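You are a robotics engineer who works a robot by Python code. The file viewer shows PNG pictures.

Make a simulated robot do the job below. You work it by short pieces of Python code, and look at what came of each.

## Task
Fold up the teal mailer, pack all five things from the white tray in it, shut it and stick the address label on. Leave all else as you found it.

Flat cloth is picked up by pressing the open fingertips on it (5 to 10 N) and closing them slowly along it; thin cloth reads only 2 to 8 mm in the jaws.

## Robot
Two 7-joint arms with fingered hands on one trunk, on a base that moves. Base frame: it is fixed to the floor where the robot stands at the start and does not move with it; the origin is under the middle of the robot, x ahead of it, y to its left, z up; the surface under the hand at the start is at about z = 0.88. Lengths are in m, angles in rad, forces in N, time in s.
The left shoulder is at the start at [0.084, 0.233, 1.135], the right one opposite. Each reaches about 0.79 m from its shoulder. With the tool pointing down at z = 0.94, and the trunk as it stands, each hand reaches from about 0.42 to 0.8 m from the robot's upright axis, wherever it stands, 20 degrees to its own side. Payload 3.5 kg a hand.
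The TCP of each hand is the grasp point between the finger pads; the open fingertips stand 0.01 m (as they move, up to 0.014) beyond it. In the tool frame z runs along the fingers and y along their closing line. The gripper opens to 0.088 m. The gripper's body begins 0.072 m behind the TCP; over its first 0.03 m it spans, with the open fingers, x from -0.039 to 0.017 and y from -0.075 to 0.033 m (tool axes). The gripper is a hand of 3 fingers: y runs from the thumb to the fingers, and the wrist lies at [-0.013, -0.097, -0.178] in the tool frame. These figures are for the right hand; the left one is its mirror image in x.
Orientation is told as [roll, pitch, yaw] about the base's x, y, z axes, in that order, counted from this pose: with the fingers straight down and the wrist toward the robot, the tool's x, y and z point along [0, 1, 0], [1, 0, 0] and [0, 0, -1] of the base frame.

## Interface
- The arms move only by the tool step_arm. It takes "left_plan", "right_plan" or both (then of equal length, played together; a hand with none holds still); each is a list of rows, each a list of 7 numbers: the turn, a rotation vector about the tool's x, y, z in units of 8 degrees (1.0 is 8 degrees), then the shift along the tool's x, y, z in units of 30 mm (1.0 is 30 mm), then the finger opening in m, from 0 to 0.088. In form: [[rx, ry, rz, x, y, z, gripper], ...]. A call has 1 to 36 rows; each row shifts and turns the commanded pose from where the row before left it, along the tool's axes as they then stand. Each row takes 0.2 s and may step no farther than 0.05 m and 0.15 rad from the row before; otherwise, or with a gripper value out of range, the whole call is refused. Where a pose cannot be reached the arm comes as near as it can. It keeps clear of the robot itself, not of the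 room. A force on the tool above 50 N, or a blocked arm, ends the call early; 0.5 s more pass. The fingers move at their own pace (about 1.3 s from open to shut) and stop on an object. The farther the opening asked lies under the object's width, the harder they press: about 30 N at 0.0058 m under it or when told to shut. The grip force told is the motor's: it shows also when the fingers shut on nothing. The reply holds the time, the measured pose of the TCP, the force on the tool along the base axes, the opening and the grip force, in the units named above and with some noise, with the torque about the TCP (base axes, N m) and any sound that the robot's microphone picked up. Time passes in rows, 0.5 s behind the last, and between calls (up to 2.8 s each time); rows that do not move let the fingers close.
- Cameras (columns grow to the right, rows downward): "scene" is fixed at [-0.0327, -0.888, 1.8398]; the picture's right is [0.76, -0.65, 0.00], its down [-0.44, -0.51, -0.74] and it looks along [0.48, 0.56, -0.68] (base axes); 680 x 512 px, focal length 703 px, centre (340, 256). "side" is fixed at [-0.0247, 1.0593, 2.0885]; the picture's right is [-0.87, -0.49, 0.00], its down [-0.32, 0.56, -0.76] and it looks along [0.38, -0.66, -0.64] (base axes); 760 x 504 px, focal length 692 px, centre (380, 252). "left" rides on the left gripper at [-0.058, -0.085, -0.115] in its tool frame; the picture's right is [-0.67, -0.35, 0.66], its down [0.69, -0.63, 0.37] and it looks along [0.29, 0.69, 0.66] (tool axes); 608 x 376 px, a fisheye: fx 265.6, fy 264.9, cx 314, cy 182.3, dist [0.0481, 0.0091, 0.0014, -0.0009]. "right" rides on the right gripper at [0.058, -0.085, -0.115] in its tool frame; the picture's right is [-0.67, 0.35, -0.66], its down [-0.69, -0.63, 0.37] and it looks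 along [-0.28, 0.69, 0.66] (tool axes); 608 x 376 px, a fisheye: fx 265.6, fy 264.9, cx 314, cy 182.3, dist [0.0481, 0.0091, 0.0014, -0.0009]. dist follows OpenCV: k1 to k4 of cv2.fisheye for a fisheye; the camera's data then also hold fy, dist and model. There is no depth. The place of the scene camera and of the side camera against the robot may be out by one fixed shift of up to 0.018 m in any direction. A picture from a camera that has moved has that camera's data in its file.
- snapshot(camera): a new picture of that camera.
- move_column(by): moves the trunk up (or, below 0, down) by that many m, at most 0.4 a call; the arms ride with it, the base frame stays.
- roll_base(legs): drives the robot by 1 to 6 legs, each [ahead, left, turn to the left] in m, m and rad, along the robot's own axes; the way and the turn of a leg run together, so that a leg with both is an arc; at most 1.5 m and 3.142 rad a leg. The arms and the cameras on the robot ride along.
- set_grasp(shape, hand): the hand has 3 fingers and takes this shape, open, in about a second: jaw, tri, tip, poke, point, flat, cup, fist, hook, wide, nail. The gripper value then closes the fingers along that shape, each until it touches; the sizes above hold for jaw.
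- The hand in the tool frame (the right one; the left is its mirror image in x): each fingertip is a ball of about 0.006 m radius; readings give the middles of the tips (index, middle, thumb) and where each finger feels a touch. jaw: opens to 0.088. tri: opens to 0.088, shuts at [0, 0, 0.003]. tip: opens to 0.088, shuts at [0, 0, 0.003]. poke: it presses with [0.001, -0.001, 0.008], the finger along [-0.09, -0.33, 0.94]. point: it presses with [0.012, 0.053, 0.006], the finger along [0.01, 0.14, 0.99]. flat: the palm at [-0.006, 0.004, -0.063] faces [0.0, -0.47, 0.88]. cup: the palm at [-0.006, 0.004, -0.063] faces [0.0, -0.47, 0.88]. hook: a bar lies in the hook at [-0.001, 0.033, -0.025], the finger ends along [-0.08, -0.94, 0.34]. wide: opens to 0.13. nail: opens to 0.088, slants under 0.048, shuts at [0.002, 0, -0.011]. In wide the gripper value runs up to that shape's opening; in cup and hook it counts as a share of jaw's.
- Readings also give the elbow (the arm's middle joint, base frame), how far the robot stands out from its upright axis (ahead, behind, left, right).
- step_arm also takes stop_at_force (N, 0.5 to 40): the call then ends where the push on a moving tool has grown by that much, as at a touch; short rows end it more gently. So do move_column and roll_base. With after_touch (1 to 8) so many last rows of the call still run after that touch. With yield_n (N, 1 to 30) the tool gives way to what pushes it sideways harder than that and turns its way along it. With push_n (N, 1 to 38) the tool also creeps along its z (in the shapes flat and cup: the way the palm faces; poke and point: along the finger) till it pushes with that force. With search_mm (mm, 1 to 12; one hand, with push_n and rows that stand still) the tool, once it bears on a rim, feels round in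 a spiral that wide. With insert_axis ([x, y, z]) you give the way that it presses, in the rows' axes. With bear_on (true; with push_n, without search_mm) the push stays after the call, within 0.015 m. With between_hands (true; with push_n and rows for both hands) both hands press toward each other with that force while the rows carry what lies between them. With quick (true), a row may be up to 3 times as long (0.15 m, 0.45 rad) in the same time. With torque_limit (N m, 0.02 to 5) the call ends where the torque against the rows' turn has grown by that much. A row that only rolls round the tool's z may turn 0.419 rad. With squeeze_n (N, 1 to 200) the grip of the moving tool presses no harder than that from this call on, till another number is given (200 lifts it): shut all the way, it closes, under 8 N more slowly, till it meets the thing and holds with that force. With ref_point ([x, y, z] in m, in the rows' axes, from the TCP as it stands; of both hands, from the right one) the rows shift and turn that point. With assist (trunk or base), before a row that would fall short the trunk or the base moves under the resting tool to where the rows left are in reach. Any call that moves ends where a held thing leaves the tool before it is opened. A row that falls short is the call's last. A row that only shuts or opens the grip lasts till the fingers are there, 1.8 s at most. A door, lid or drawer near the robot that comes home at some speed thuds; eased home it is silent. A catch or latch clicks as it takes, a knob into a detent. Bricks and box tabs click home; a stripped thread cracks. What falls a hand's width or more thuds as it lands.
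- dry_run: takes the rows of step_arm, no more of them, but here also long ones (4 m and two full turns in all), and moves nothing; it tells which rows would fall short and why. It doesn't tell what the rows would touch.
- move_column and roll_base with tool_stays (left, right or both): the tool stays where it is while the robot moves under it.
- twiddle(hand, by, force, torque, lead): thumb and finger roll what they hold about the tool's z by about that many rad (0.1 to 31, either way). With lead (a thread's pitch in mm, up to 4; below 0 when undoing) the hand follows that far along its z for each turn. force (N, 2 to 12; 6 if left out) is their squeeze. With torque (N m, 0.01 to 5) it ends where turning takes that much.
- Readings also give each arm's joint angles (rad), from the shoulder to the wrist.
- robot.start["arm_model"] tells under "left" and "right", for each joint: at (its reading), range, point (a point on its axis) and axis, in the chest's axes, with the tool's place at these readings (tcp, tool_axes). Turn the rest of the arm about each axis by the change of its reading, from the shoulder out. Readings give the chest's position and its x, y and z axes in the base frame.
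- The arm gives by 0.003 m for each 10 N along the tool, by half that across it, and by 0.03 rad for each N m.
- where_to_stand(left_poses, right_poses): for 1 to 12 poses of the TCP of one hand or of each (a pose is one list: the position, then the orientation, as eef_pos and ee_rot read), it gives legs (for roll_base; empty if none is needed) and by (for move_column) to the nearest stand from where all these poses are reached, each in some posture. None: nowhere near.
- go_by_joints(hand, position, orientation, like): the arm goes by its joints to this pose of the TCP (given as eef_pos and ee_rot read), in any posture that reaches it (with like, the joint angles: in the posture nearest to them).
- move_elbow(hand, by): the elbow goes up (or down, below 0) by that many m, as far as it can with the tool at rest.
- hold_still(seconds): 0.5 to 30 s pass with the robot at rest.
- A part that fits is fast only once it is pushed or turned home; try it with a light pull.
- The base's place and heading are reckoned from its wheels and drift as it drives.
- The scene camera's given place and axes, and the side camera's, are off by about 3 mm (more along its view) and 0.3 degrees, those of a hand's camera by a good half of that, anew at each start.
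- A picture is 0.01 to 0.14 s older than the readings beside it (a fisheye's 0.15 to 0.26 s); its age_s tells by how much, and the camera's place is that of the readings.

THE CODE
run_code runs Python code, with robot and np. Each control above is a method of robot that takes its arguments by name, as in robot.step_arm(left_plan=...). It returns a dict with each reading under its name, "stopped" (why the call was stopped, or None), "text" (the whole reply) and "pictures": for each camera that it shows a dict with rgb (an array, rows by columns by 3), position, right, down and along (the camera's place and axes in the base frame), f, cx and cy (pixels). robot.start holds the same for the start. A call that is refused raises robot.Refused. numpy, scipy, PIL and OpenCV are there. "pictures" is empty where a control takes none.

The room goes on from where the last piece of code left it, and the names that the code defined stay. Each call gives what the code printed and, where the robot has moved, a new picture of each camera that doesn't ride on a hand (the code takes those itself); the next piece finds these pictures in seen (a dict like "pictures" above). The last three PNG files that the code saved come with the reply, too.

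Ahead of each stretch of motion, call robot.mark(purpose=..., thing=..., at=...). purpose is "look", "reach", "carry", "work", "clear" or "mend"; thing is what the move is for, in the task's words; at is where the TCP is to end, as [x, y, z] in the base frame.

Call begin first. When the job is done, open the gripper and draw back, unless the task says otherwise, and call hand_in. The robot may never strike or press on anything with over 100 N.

Request:
begin()

```text
The code runs in /workdir/runs/start0.
time_s: 0.0
left_eef_pos: [0.4607, 0.1326, 1.0913]
left_ee_rot: [0.0, 0.001, 0.001]
left_ft_force: [0.1, 0.6, 0.0]
left_torque: [-0.01, -0.02, -0.01]
left_grip_width: 0.0877
left_gripper_force: 0.2
left_shape: jaw
left_fingertips: [[-0.0049, 0.0485, 0.002], [0.0091, 0.0505, 0.0022], [0.0, -0.0506, 0.0009]]
left_joint angles: [1.763, 1.175, -1.012, 2.192, 2.002, -2.004, 2.061]
left_elbow: [0.3058, 0.4245, 1.2163]
right_eef_pos: [0.4465, -0.334, 1.0688]
right_ee_rot: [0.002, 0.003, -0.002]
right_ft_force: [-0.2, 0.3, 0.8]
right_torque: [0.0, 0.02, 0.02]
right_grip_width: 0.0875
right_gripper_force: 0.0
right_shape: jaw
right_fingertips: [[0.0051, 0.0493, 0.002], [-0.0091, 0.0495, 0.0029], [0.0, -0.0502, 0.0006]]
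right_joint angles: [1.363, 1.894, -0.888, 2.232, 1.911, -1.354, 1.223]
right_elbow: [0.1202, -0.5182, 1.2269]
trunk travel left (down, up): [-0.2, 0.255]
robot x, y, heading: [0.0024, -0.0024, -0.0]
stands out: [0.525, 0.23, 0.487, 0.595]
chest position: [0.0255, -0.001, 1.1216]
chest axes: [[0.9848, 0.0001, -0.1737], [0.0, 1.0, 0.0007], [0.1737, -0.0006, 0.9848]]
at 0 s; pictures: scene, side
```

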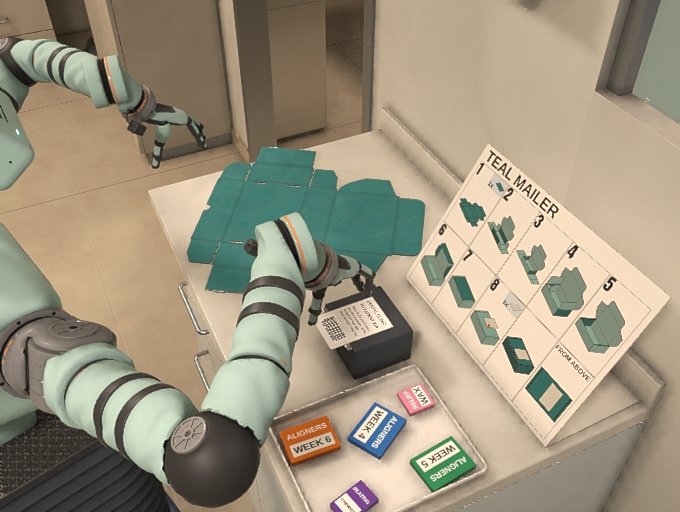

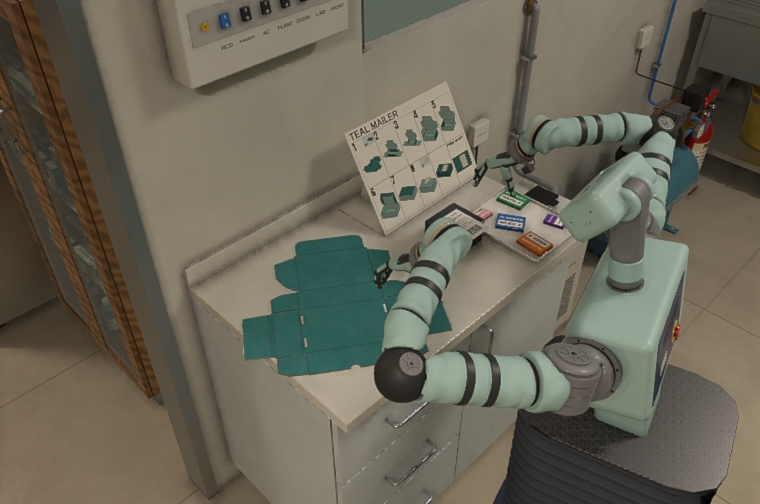

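```python
from PIL import Image
import cv2, os, json
print(robot.start.keys())
print(robot.start['pictures'].keys())
P={}
for c in ['scene','side','left','right']:
    r=robot.snapshot(camera=c)
    P[c]=r['pictures'][c]
    print(c,{k:v for k,v in P[c].items() if k!='rgb'})
def save(n,a,s=1):
    im=Image.fromarray(np.ascontiguousarray(a).astype(np.uint8))
    if s!=1: im=im.resize((int(im.width*s),int(im.height*s)),Image.LANCZOS)
    im.save(n)
save('a.png',P['scene']['rgb'][130:460,390:680],4)
save('l.png',P['left']['rgb'],2)
save('r.png',P['right']['rgb'],2)
print(robot.start['arm_model'])
print(os.getcwd(), os.listdir('.'))
```

```text
dict_keys(['stopped', 'text', 'time_s', 'left_eef_pos', 'left_ee_rot', 'left_ft_force', 'left_torque', 'left_grip_width', 'left_gripper_force', 'left_shape', 'left_fingertips', 'left_joint angles', 'left_elbow', 'right_eef_pos', 'right_ee_rot', 'right_ft_force', 'right_torque', 'right_grip_width', 'right_gripper_force', 'right_shape', 'right_fingertips', 'right_joint angles', 'right_elbow', 'trunk travel left (down, up)', 'robot x, y, heading', 'stands out', 'chest position', 'chest axes', 'pictures', 'arm_model'])
dict_keys(['scene', 'right', 'left', 'side'])
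scene {'position': array([-0.0327, -0.888 ,  1.8398]), 'right': array([ 0.7574, -0.6529,  0.    ]), 'down': array([-0.4425, -0.5133, -0.7353]), 'along': array([ 0.4801,  0.5569, -0.6777]), 'f': 703.4, 'cx': 340.0, 'cy': 256.0, 'age_s': 0.022}
side {'position': array([-0.0247,  1.0593,  2.0885]), 'right': array([-0.8697, -0.4935,  0.    ]), 'down': array([-0.3182,  0.5607, -0.7645]), 'along': array([ 0.3773, -0.6649, -0.6446]), 'f': 692.4, 'cx': 380.0, 'cy': 252.0, 'age_s': 0.033}
left {'position': array([0.3776, 0.0749, 1.2079]), 'right': array([-0.3482, -0.67  , -0.6556]), 'down': array([-0.6313,  0.6846, -0.3645]), 'along': array([ 0.693 ,  0.287 , -0.6613]), 'f': 265.6, 'cx': 314.0, 'cy': 182.3, 'fy': 264.9, 'dist': array([ 0.0481,  0.0091,  0.0014, -0.0009]), 'model': 'fisheye', 'age_s': 0.18}
right {'position': array([ 0.3596, -0.2756,  1.1852]), 'right': array([ 0.348 , -0.6713,  0.6544]), 'down': array([-0.6305, -0.6842, -0.3666]), 'along': array([ 0.6939, -0.2849, -0.6613]), 'f': 265.6, 'cx': 314.0, 'cy': 182.3, 'fy': 264.9, 'dist': array([ 0.0481,  0.0091,  0.0014, -0.0009]), 'model': 'fisheye', 'age_s': 0.207}
{'left': {'at': [1.76331, 1.17548, -1.01264, 2.19248, 2.00154, -2.00346, 2.06158], 'range': [[-1.15192, 2.96706], [-0.40143, 2.56563], [-2.56563, 2.56563], [0.03491, 2.51327], [-2.86234, 2.86234], [-2.86234, 2.86234], [-3.00197, 3.00197]], 'point': [[0.0366, 0.1737, 0.0007], [0.0561, 0.2341, 0.0234], [0.1128, 0.2971, 0.0546], [0.2607, 0.4237, 0.1406], [0.2909, 0.3382, 0.1719], [0.3046, 0.1472, 0.2051], [0.3449, 0.1471, 0.1676]], 'axis': [[0.0007, -0.9555, -0.2949], [-0.1941, -0.2894, 0.9373], [-0.6279, -0.6975, -0.3454], [0.5638, -0.1017, -0.8196], [-0.0705, 0.9829, -0.1704], [-0.8866, 0.4073, -0.2192], [-0.7324, 0.0002, 0.6809]], 'slides': [False, False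, False, False, False, False, False], 'tcp': [0.4311, 0.1344, 0.047], 'tool_axes': [[-0.0007, 1.0, -0.001], [0.9845, 0.0009, 0.1752], [0.1752, -0.0009, -0.9845]]}, 'right': {'at': [1.36363, 1.89403, -0.88855, 2.23228, 1.91148, -1.35525, 1.22382], 'range': [[-1.15192, 2.96706], [-0.40143, 2.56563], [-2.56563, 2.56563], [0.03491, 2.51327], [-2.86234, 2.86234], [-2.86234, 2.86234], [-3.00197, 3.00197]], 'point': [[0.0366, -0.1723, 0.0009], [0.056, -0.235, 0.0161], [0.0539, -0.3211, 0.0433], [0.0745, -0.5187, 0.1195], [0.1551, -0.4762, 0.1494], [0.2941, -0.3442, 0.1817], [0.3344, -0.3442, 0.1443]], 'axis': [[-0.001, -0.9551, 0.2961], [-0.2031, -0.2898, -0.9353], [-0.0238, -0.9535, 0.3006], [-0.4595, 0.2774, 0.8437], [0.7151, 0.6789, 0.1663], [0.9205, -0.2955, 0.2556], [0.7324, 0.0, -0.6808]], 'slides': [False, False, False, False, False, False, False], 'tcp': [0.4207, -0.3315, 0.0236], 'tool_axes': [[0.0009, 1.0, 0.001], [0.9845, -0.0011, 0.1752], [0.1752, 0.0008, -0.9845]]}}
/workdir/runs/start0 ['now.json', '.link', 'r.png', '.new', 'a.png', '.mark', '.shown', 'l.png', 'printed.txt', 'pics']
at 0 s; pictures: a.png, l.png, r.png
```

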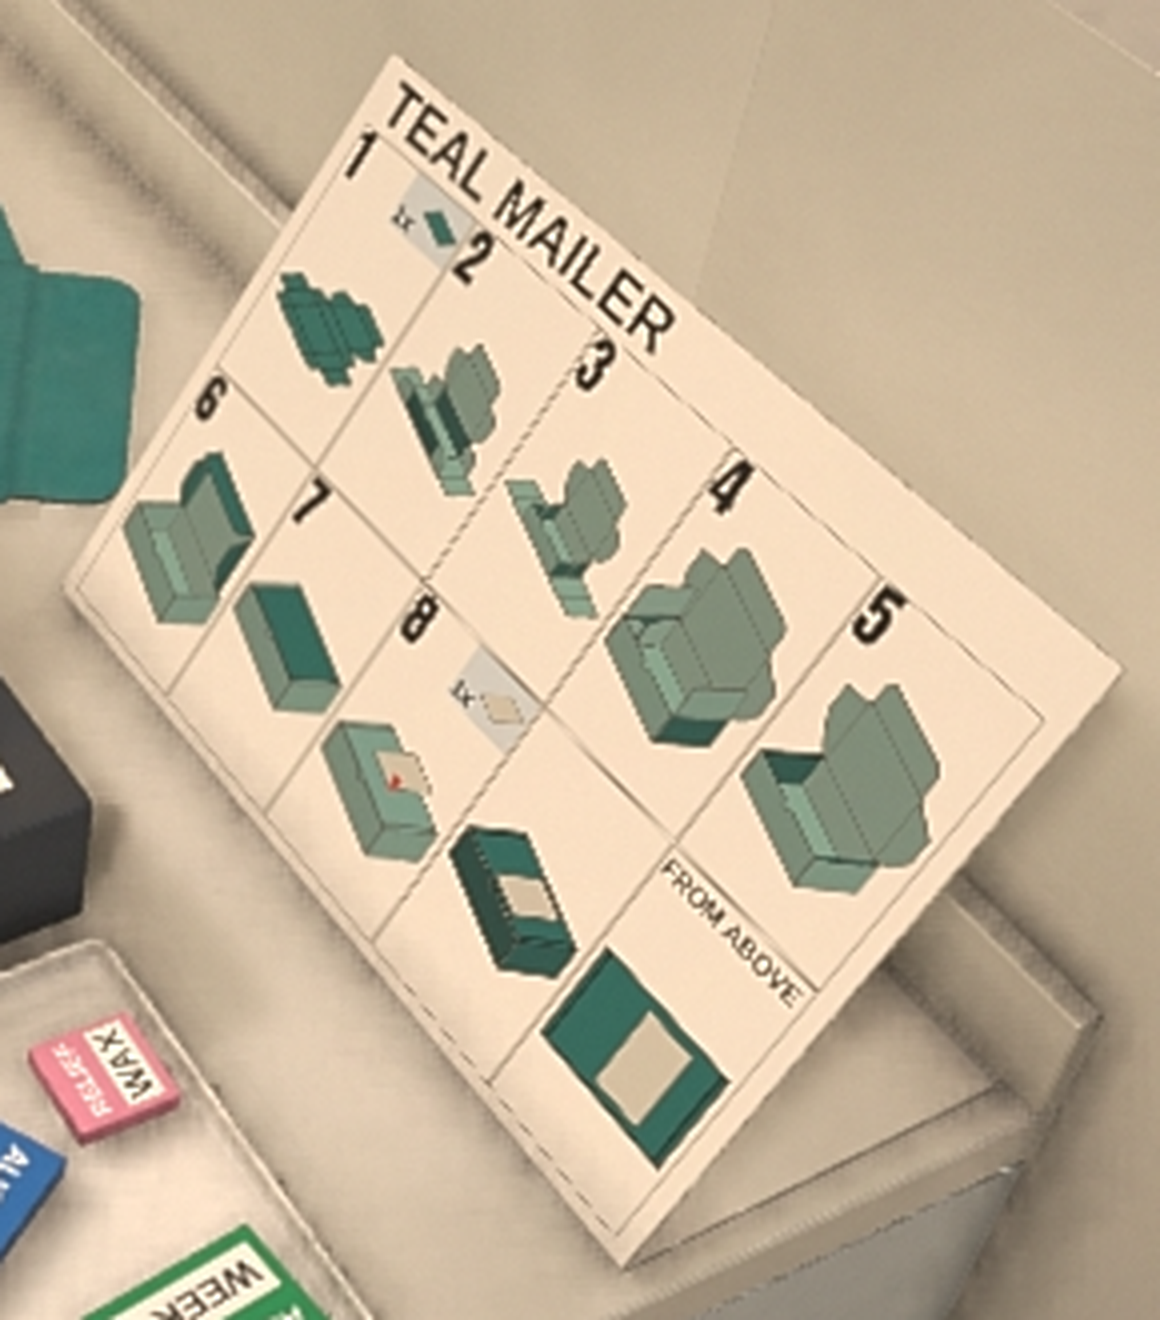

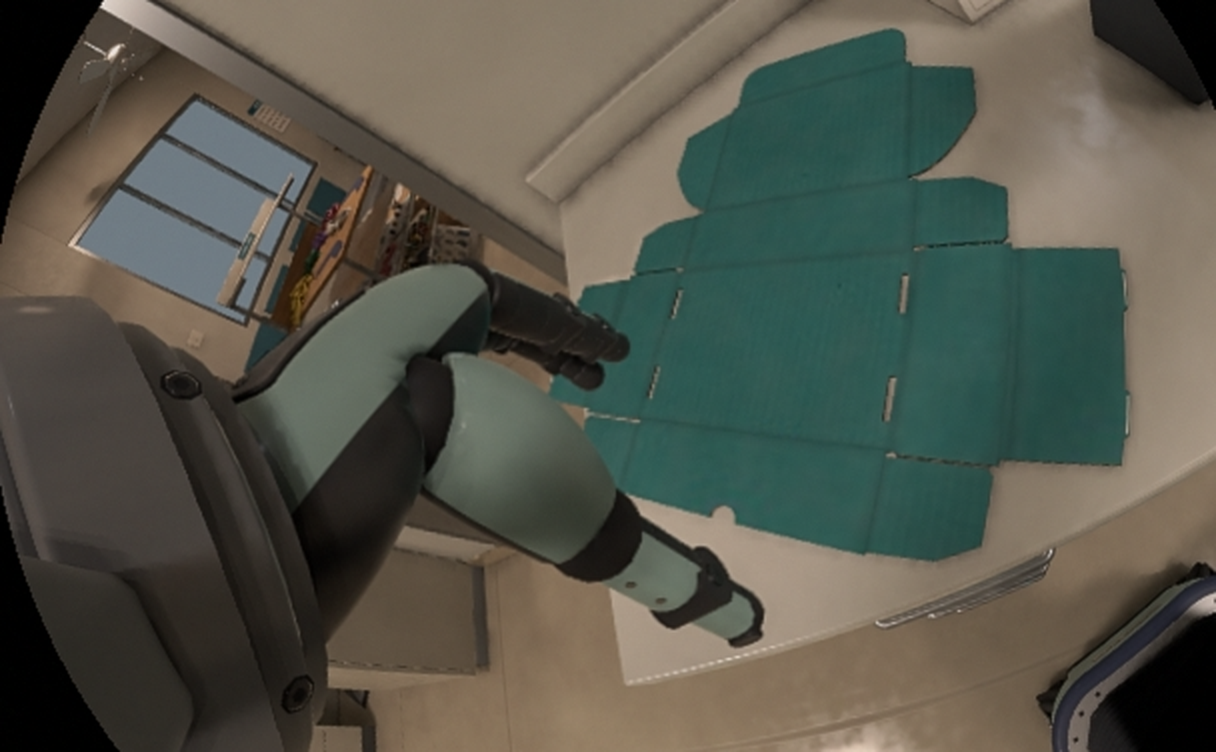

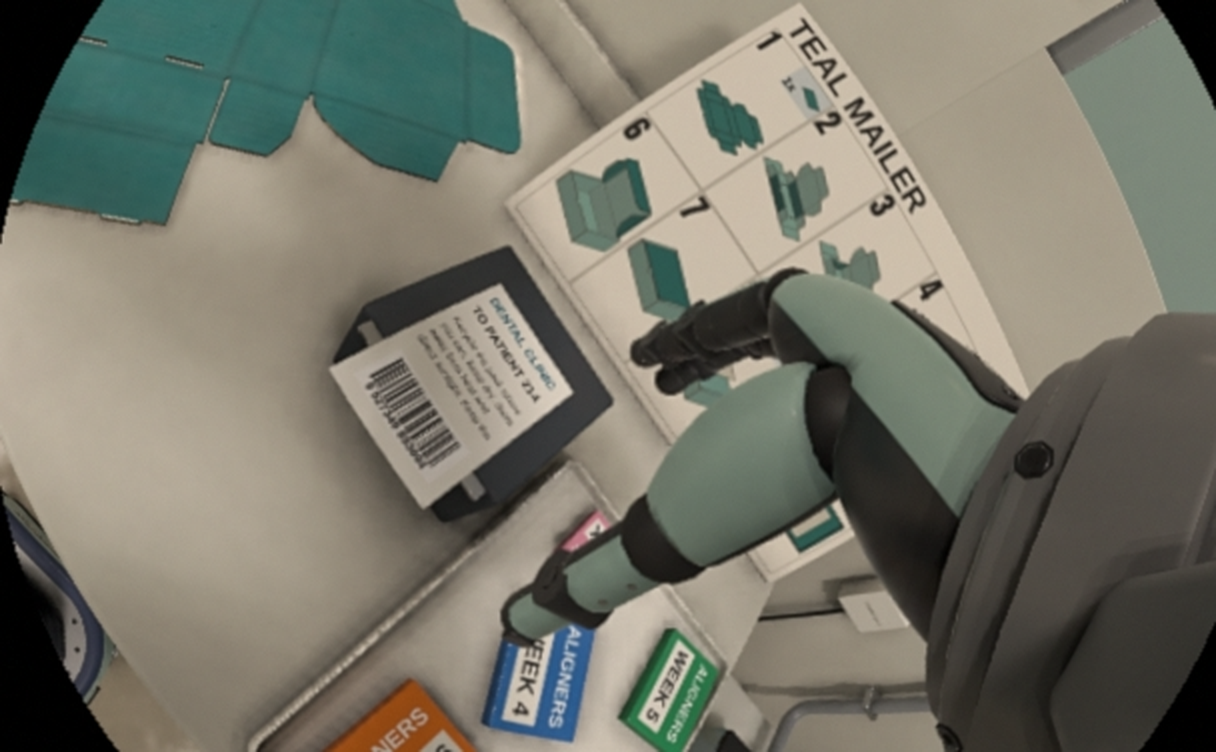

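```python
from scipy.spatial.transform import Rotation as Rot
def proj(c,X):
    X=np.asarray(X,float); d=X-np.array(c['position'])
    x=d@np.array(c['right']); y=d@np.array(c['down']); z=d@np.array(c['along'])
    if c.get('model')=='fisheye':
        r=np.hypot(x,y); th=np.arctan2(r,z); k=c['dist']
        td=th*(1+k[0]*th**2+k[1]*th**4+k[2]*th**6+k[3]*th**8)
        s=td/np.maximum(r,1e-9)
        return np.stack([c['cx']+c['f']*x*s,c['cy']+c['fy']*y*s],-1)
    return np.stack([c['cx']+c['f']*x/z,c['cy']+c['f']*y/z],-1)
def ray(c,u,v):
    if c.get('model')=='fisheye':
        a=(u-c['cx'])/c['f']; b=(v-c['cy'])/c['fy']; td=np.hypot(a,b); th=td; k=c['dist']
        for _ in range(20):
            th=td/(1+k[0]*th**2+k[1]*th**4+k[2]*th**6+k[3]*th**8)
        s=np.sin(th)/max(td,1e-9); d=np.array([a*s,b*s,np.cos(th)])
    else:
        d=np.array([(u-c['cx'])/c['f'],(v-c['cy'])/c['f'],1.0])
    d=d[0]*np.array(c['right'])+d[1]*np.array(c['down'])+d[2]*np.array(c['along'])
    return np.array(c['position']),d/np.linalg.norm(d)
def onz(c,u,v,z):
    o,d=ray(c,u,v); return o+d*(z-o[2])/d[2]
def tri(obs):
    A=np.zeros((3,3)); b=np.zeros(3); rs=[]
    for c,u,v in obs:
        o,d=ray(c,u,v); M=np.eye(3)-np.outer(d,d); A+=M; b+=M@o; rs.append((o,M))
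    X=np.linalg.solve(A,b)
    return X,[round(float(np.linalg.norm(M@(X-o))),4) for o,M in rs]
def snap(c,n=1):
    ps=[robot.snapshot(camera=c)['pictures'][c] for _ in range(n)]
    p=dict(ps[-1]); p['rgb']=np.mean([q['rgb'].astype(float) for q in ps],0).round().astype(np.uint8); return p
def top(c,x0,x1,y0,y1,z,res=0.0005,grid=0.05):
    xs=np.arange(x1,x0,-res); ys=np.arange(y1,y0,-res)
    X=np.stack(list(np.meshgrid(xs,ys,indexing='ij'))+[np.full((len(xs),len(ys)),z)],-1)
    uv=proj(c,X).astype(np.float32)
    im=cv2.remap(np.ascontiguousarray(c['rgb']),uv[...,0],uv[...,1],cv2.INTER_CUBIC)
    if grid:
        ov=im.copy()
        for x in np.arange(np.ceil(x0/grid)*grid,x1,grid):
            r=int(round((x1-x)/res)); cv2.line(ov,(0,r),(im.shape[1],r),(255,255,0),1); cv2.putText(im,'%.2f'%x,(2,r-2),0,0.45,(255,0,0),1);cv2.putText(ov,'%.2f'%x,(2,r-2),0,0.45,(255,0,0),1)
        for y in np.arange(np.ceil(y0/grid)*grid,y1,grid):
            r=int(round((y1-y)/res)); cv2.line(ov,(r,0),(r,im.shape[0]),(255,255,0),1); cv2.putText(im,'%.2f'%y,(r+2,12),0,0.45,(255,0,0),1);cv2.putText(ov,'%.2f'%y,(r+2,12),0,0.45,(255,0,0),1)
        im=cv2.addWeighted(im,0.7,ov,0.3,0)
    return im
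P={c:snap(c,6) for c in ['scene','side','left','right']}
P0=P
for c in ['scene','side','left']:
    save(c+'.png',top(P[c],0.3,0.9,-0.15,0.5,0.882))
```

```text
at 0 s; pictures: scene.png, side.png, left.png
```

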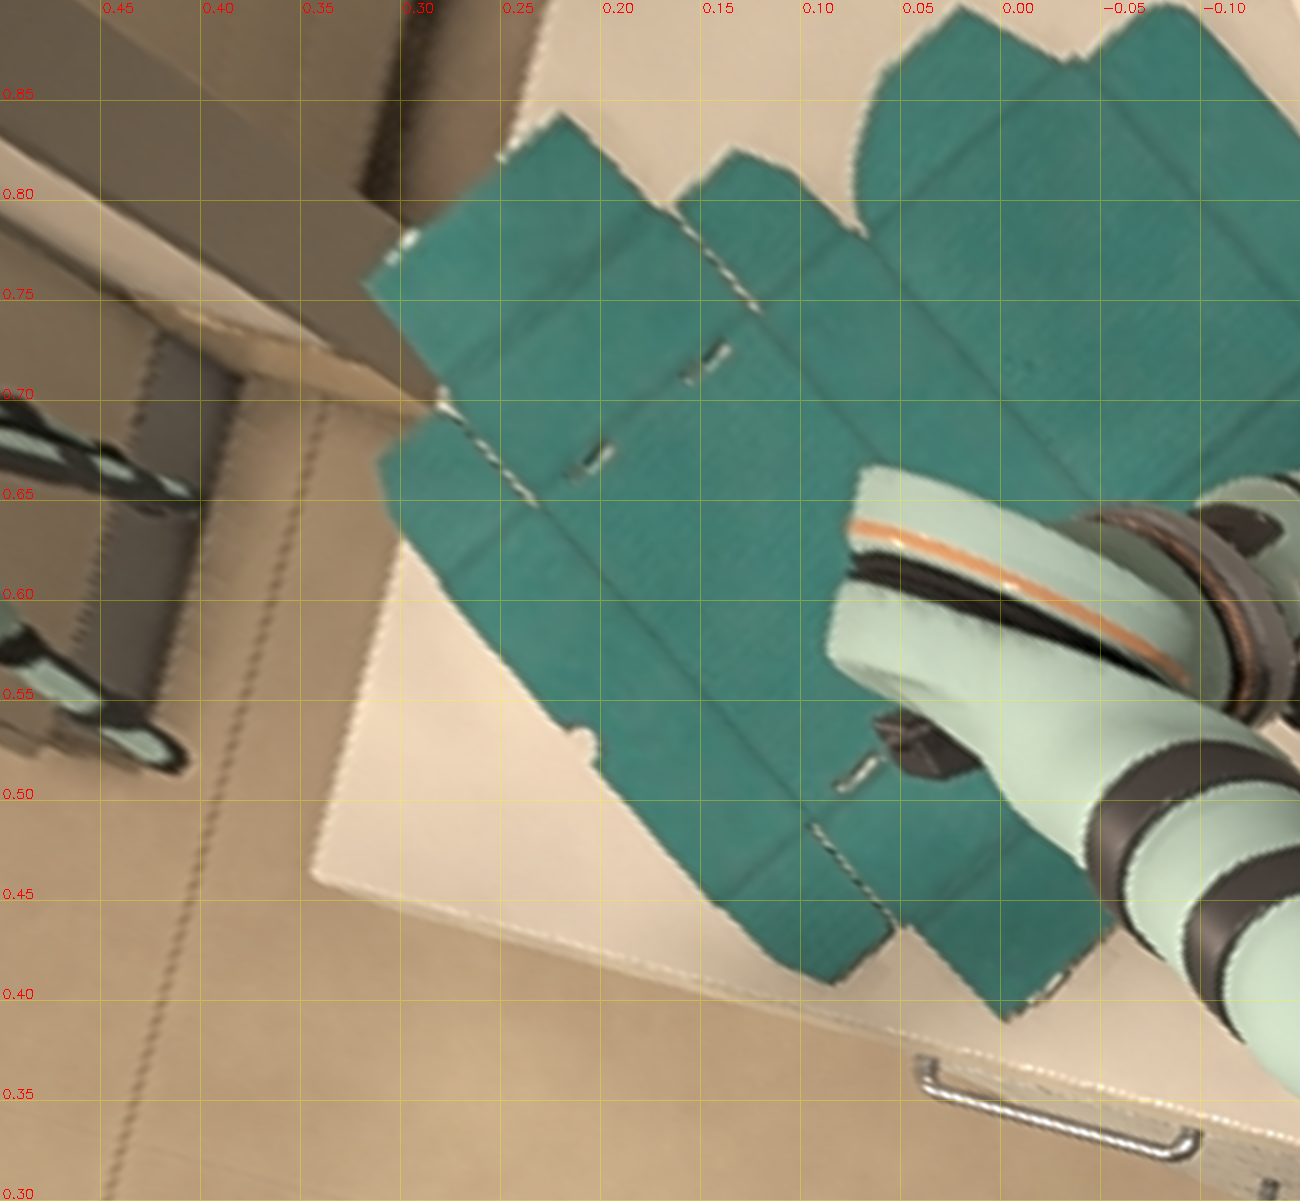

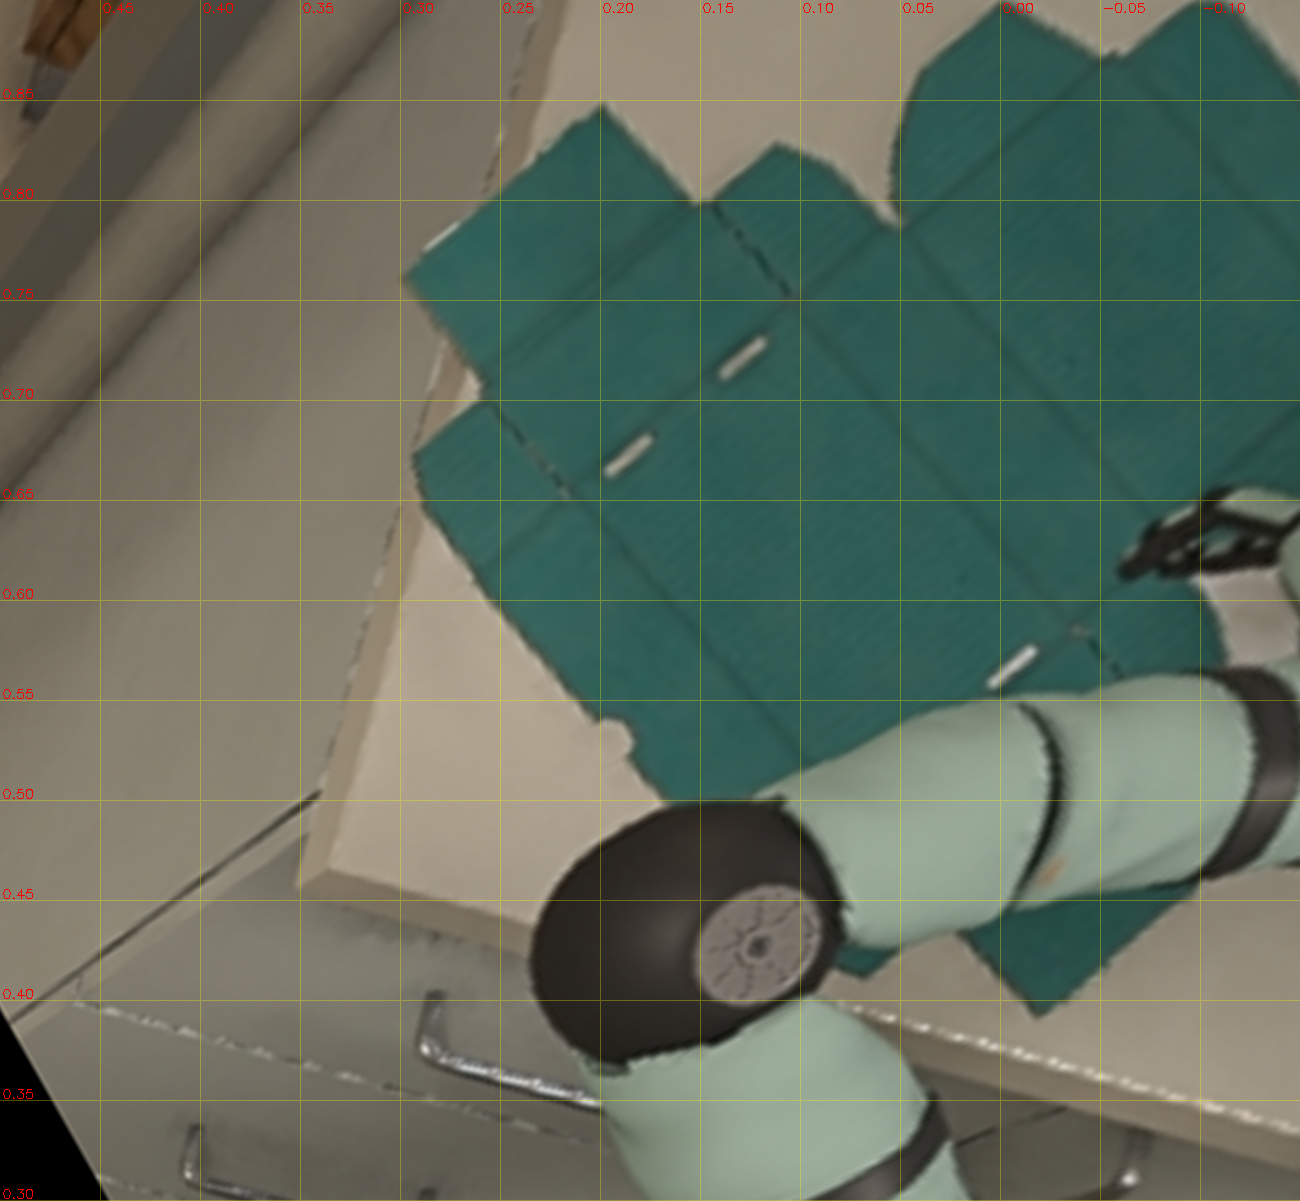

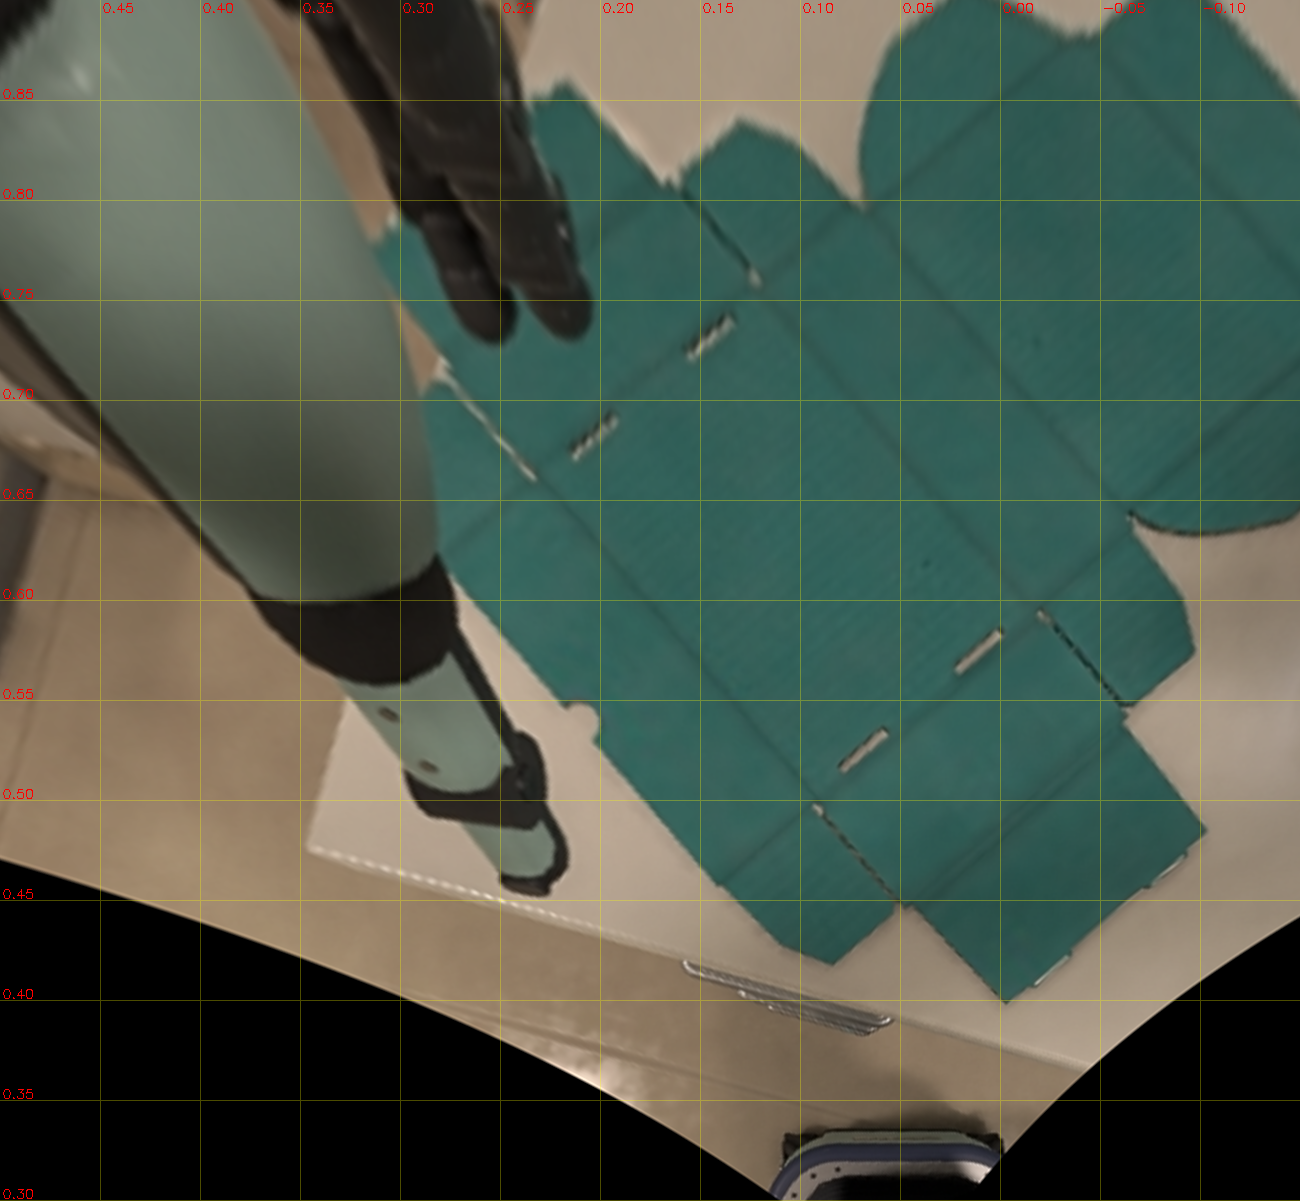

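```python
save('a.png',top(P['scene'],0.1,1.05,-0.75,0.45,0.882,res=0.0008))
save('b.png',top(P['side'],0.1,1.05,-0.75,0.45,0.882,res=0.0008))
save('c.png',top(P['right'],0.1,1.05,-0.75,0.45,0.882,res=0.0008))
```

```text
at 0 s; pictures: a.png, b.png, c.png
```

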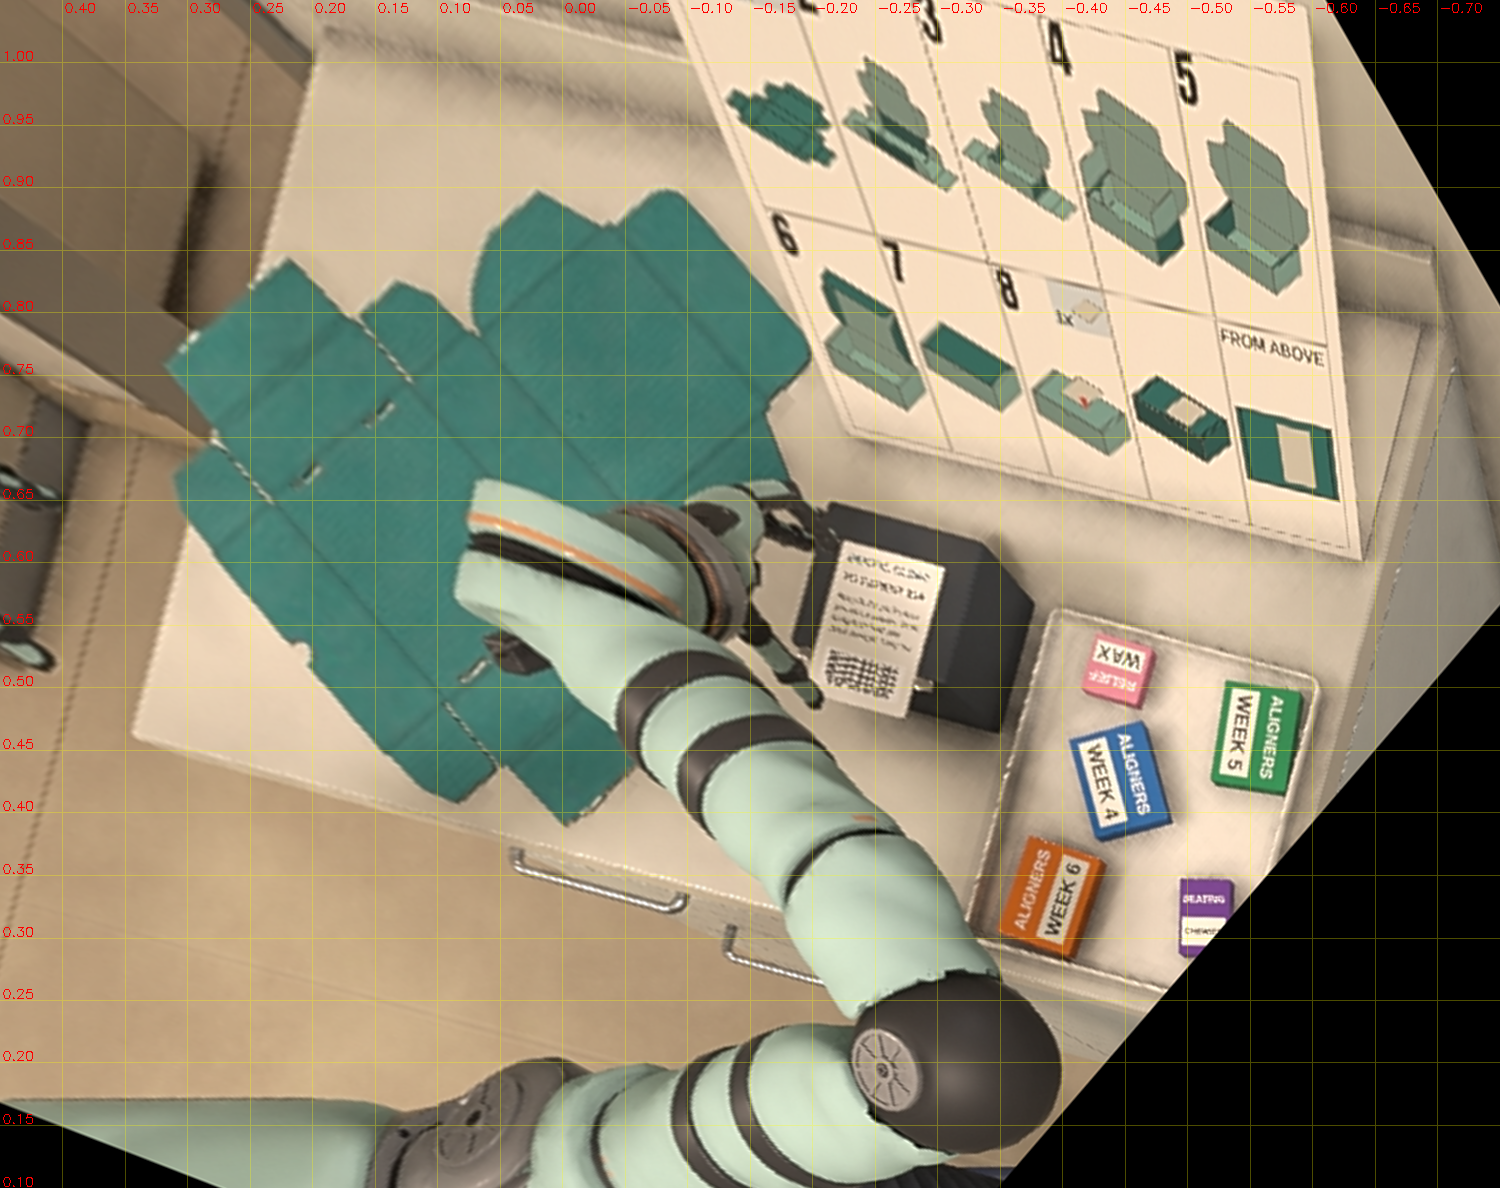

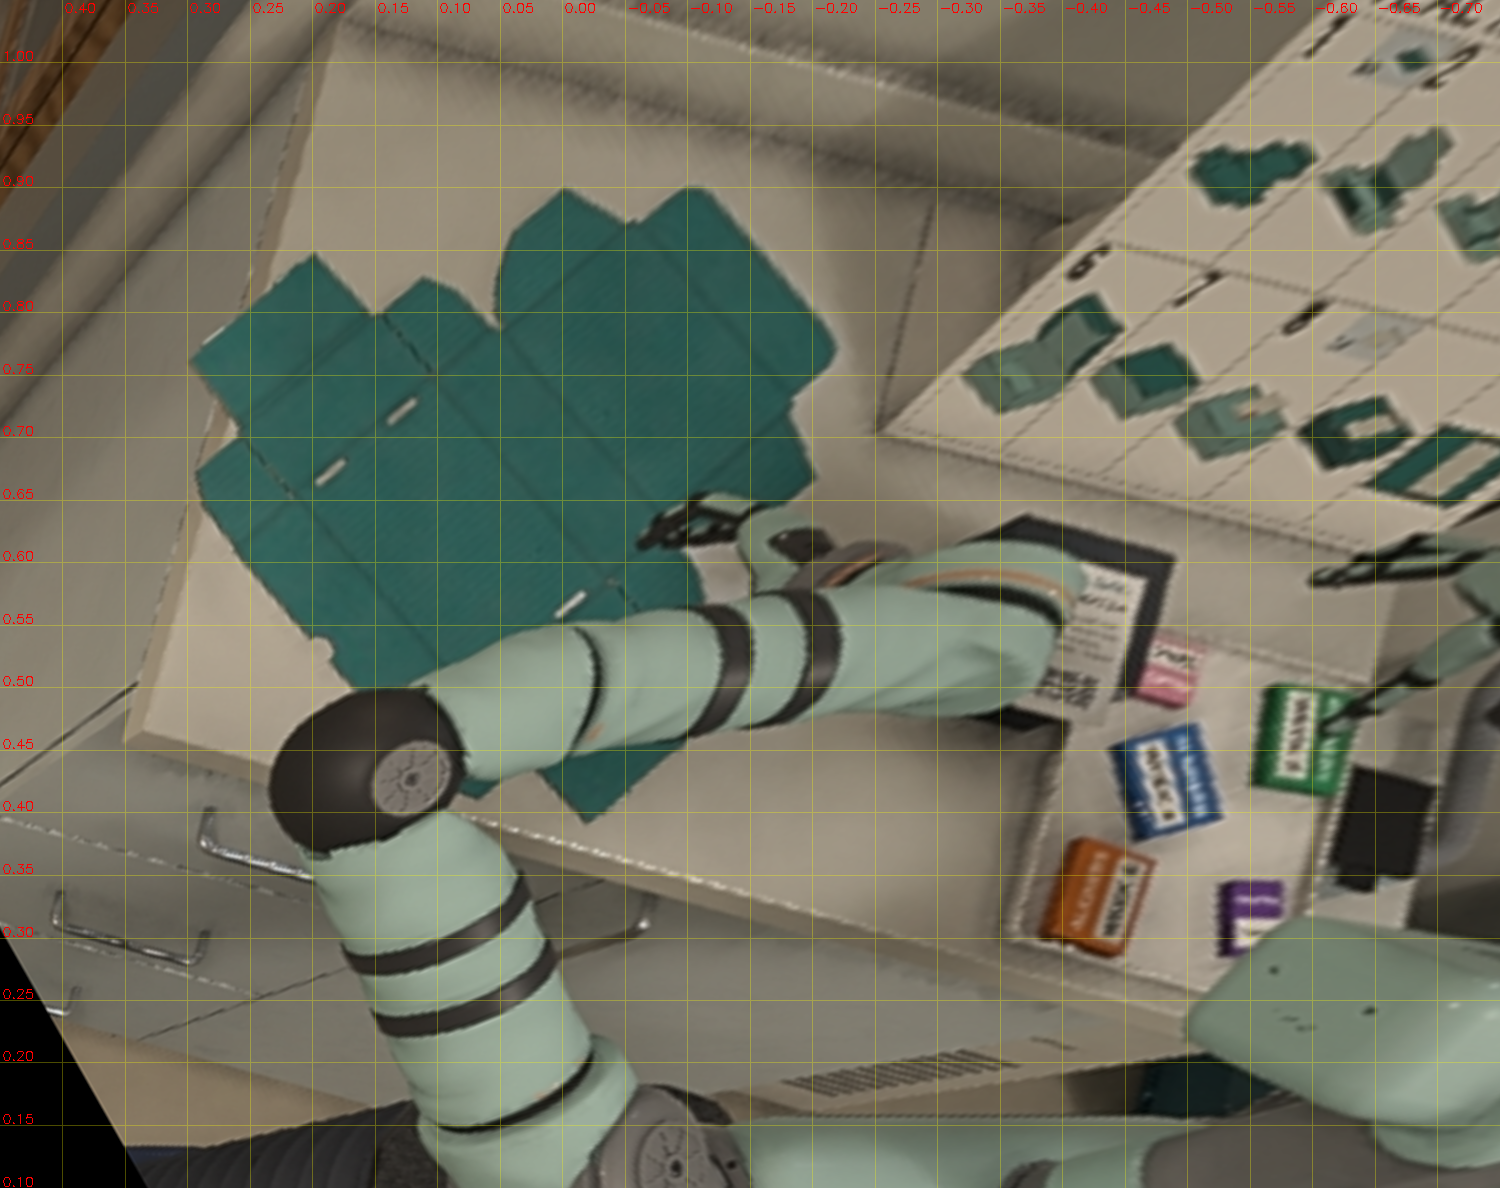

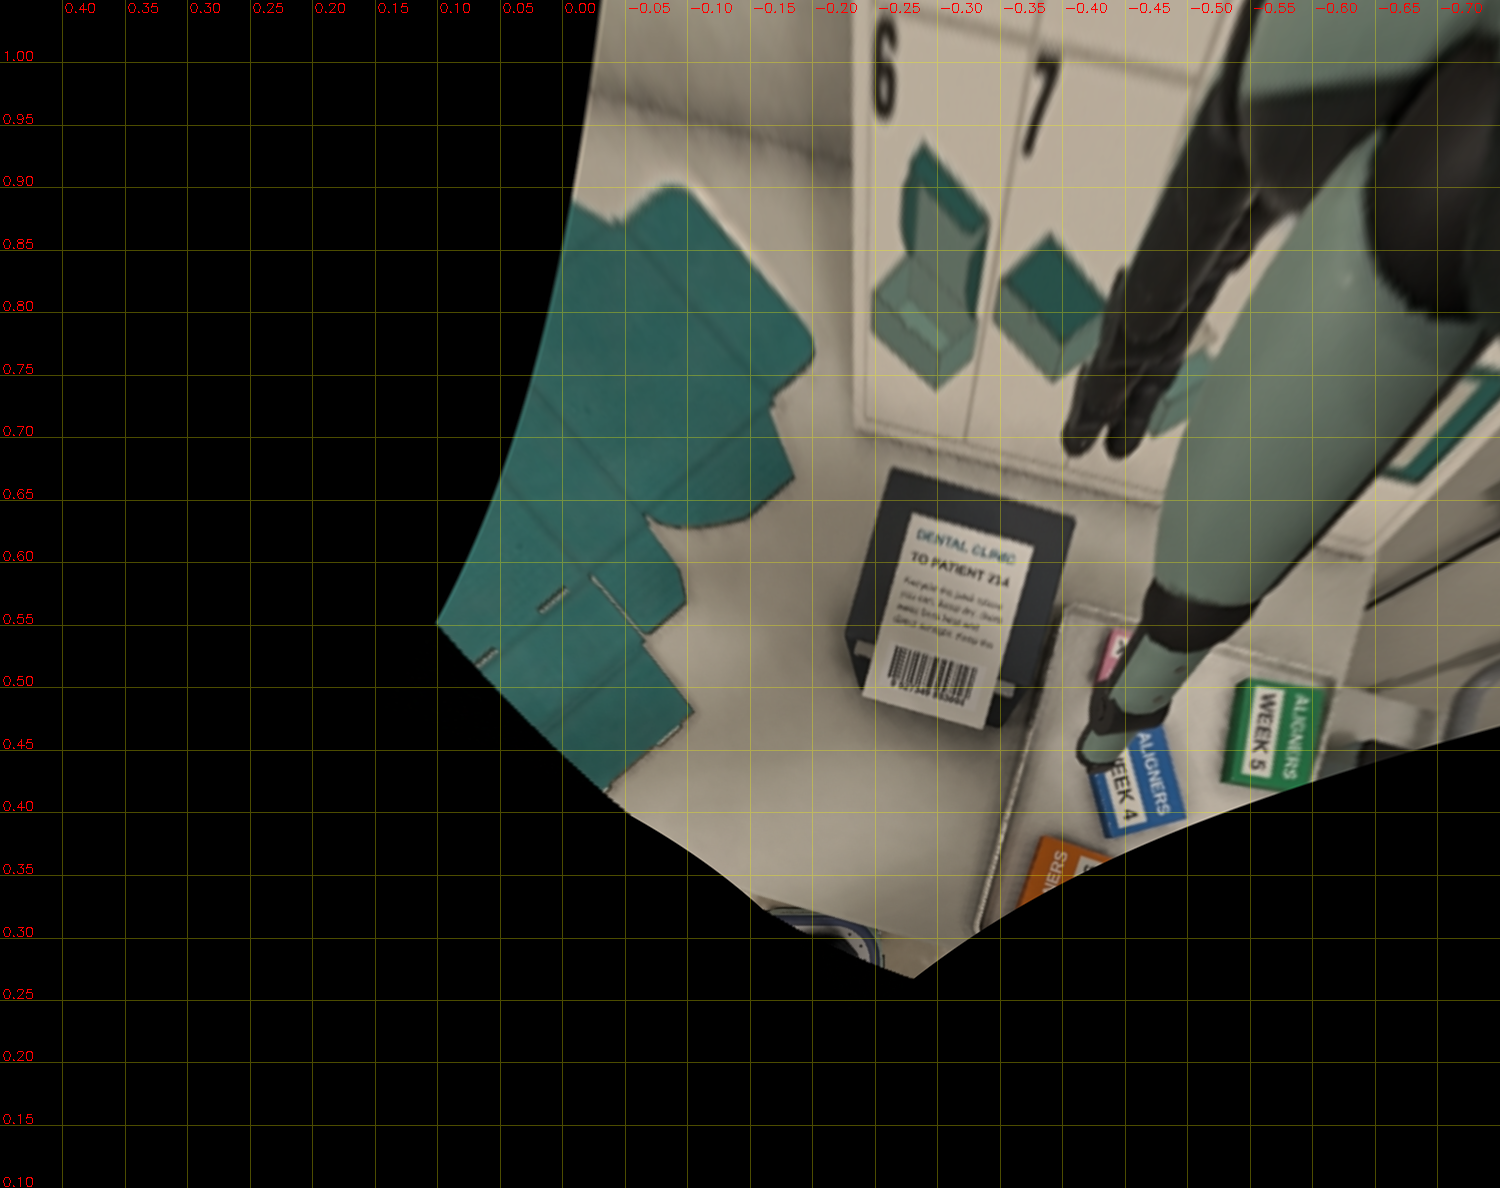

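```python
save('a.png',P['left']['rgb'][0:300,260:600],4.5)
save('b.png',P['side']['rgb'][220:390,225:465],6)
save('c.png',P['scene']['rgb'][130:310,170:440],5.5)
```

```text
at 0 s; pictures: a.png, b.png, c.png
```

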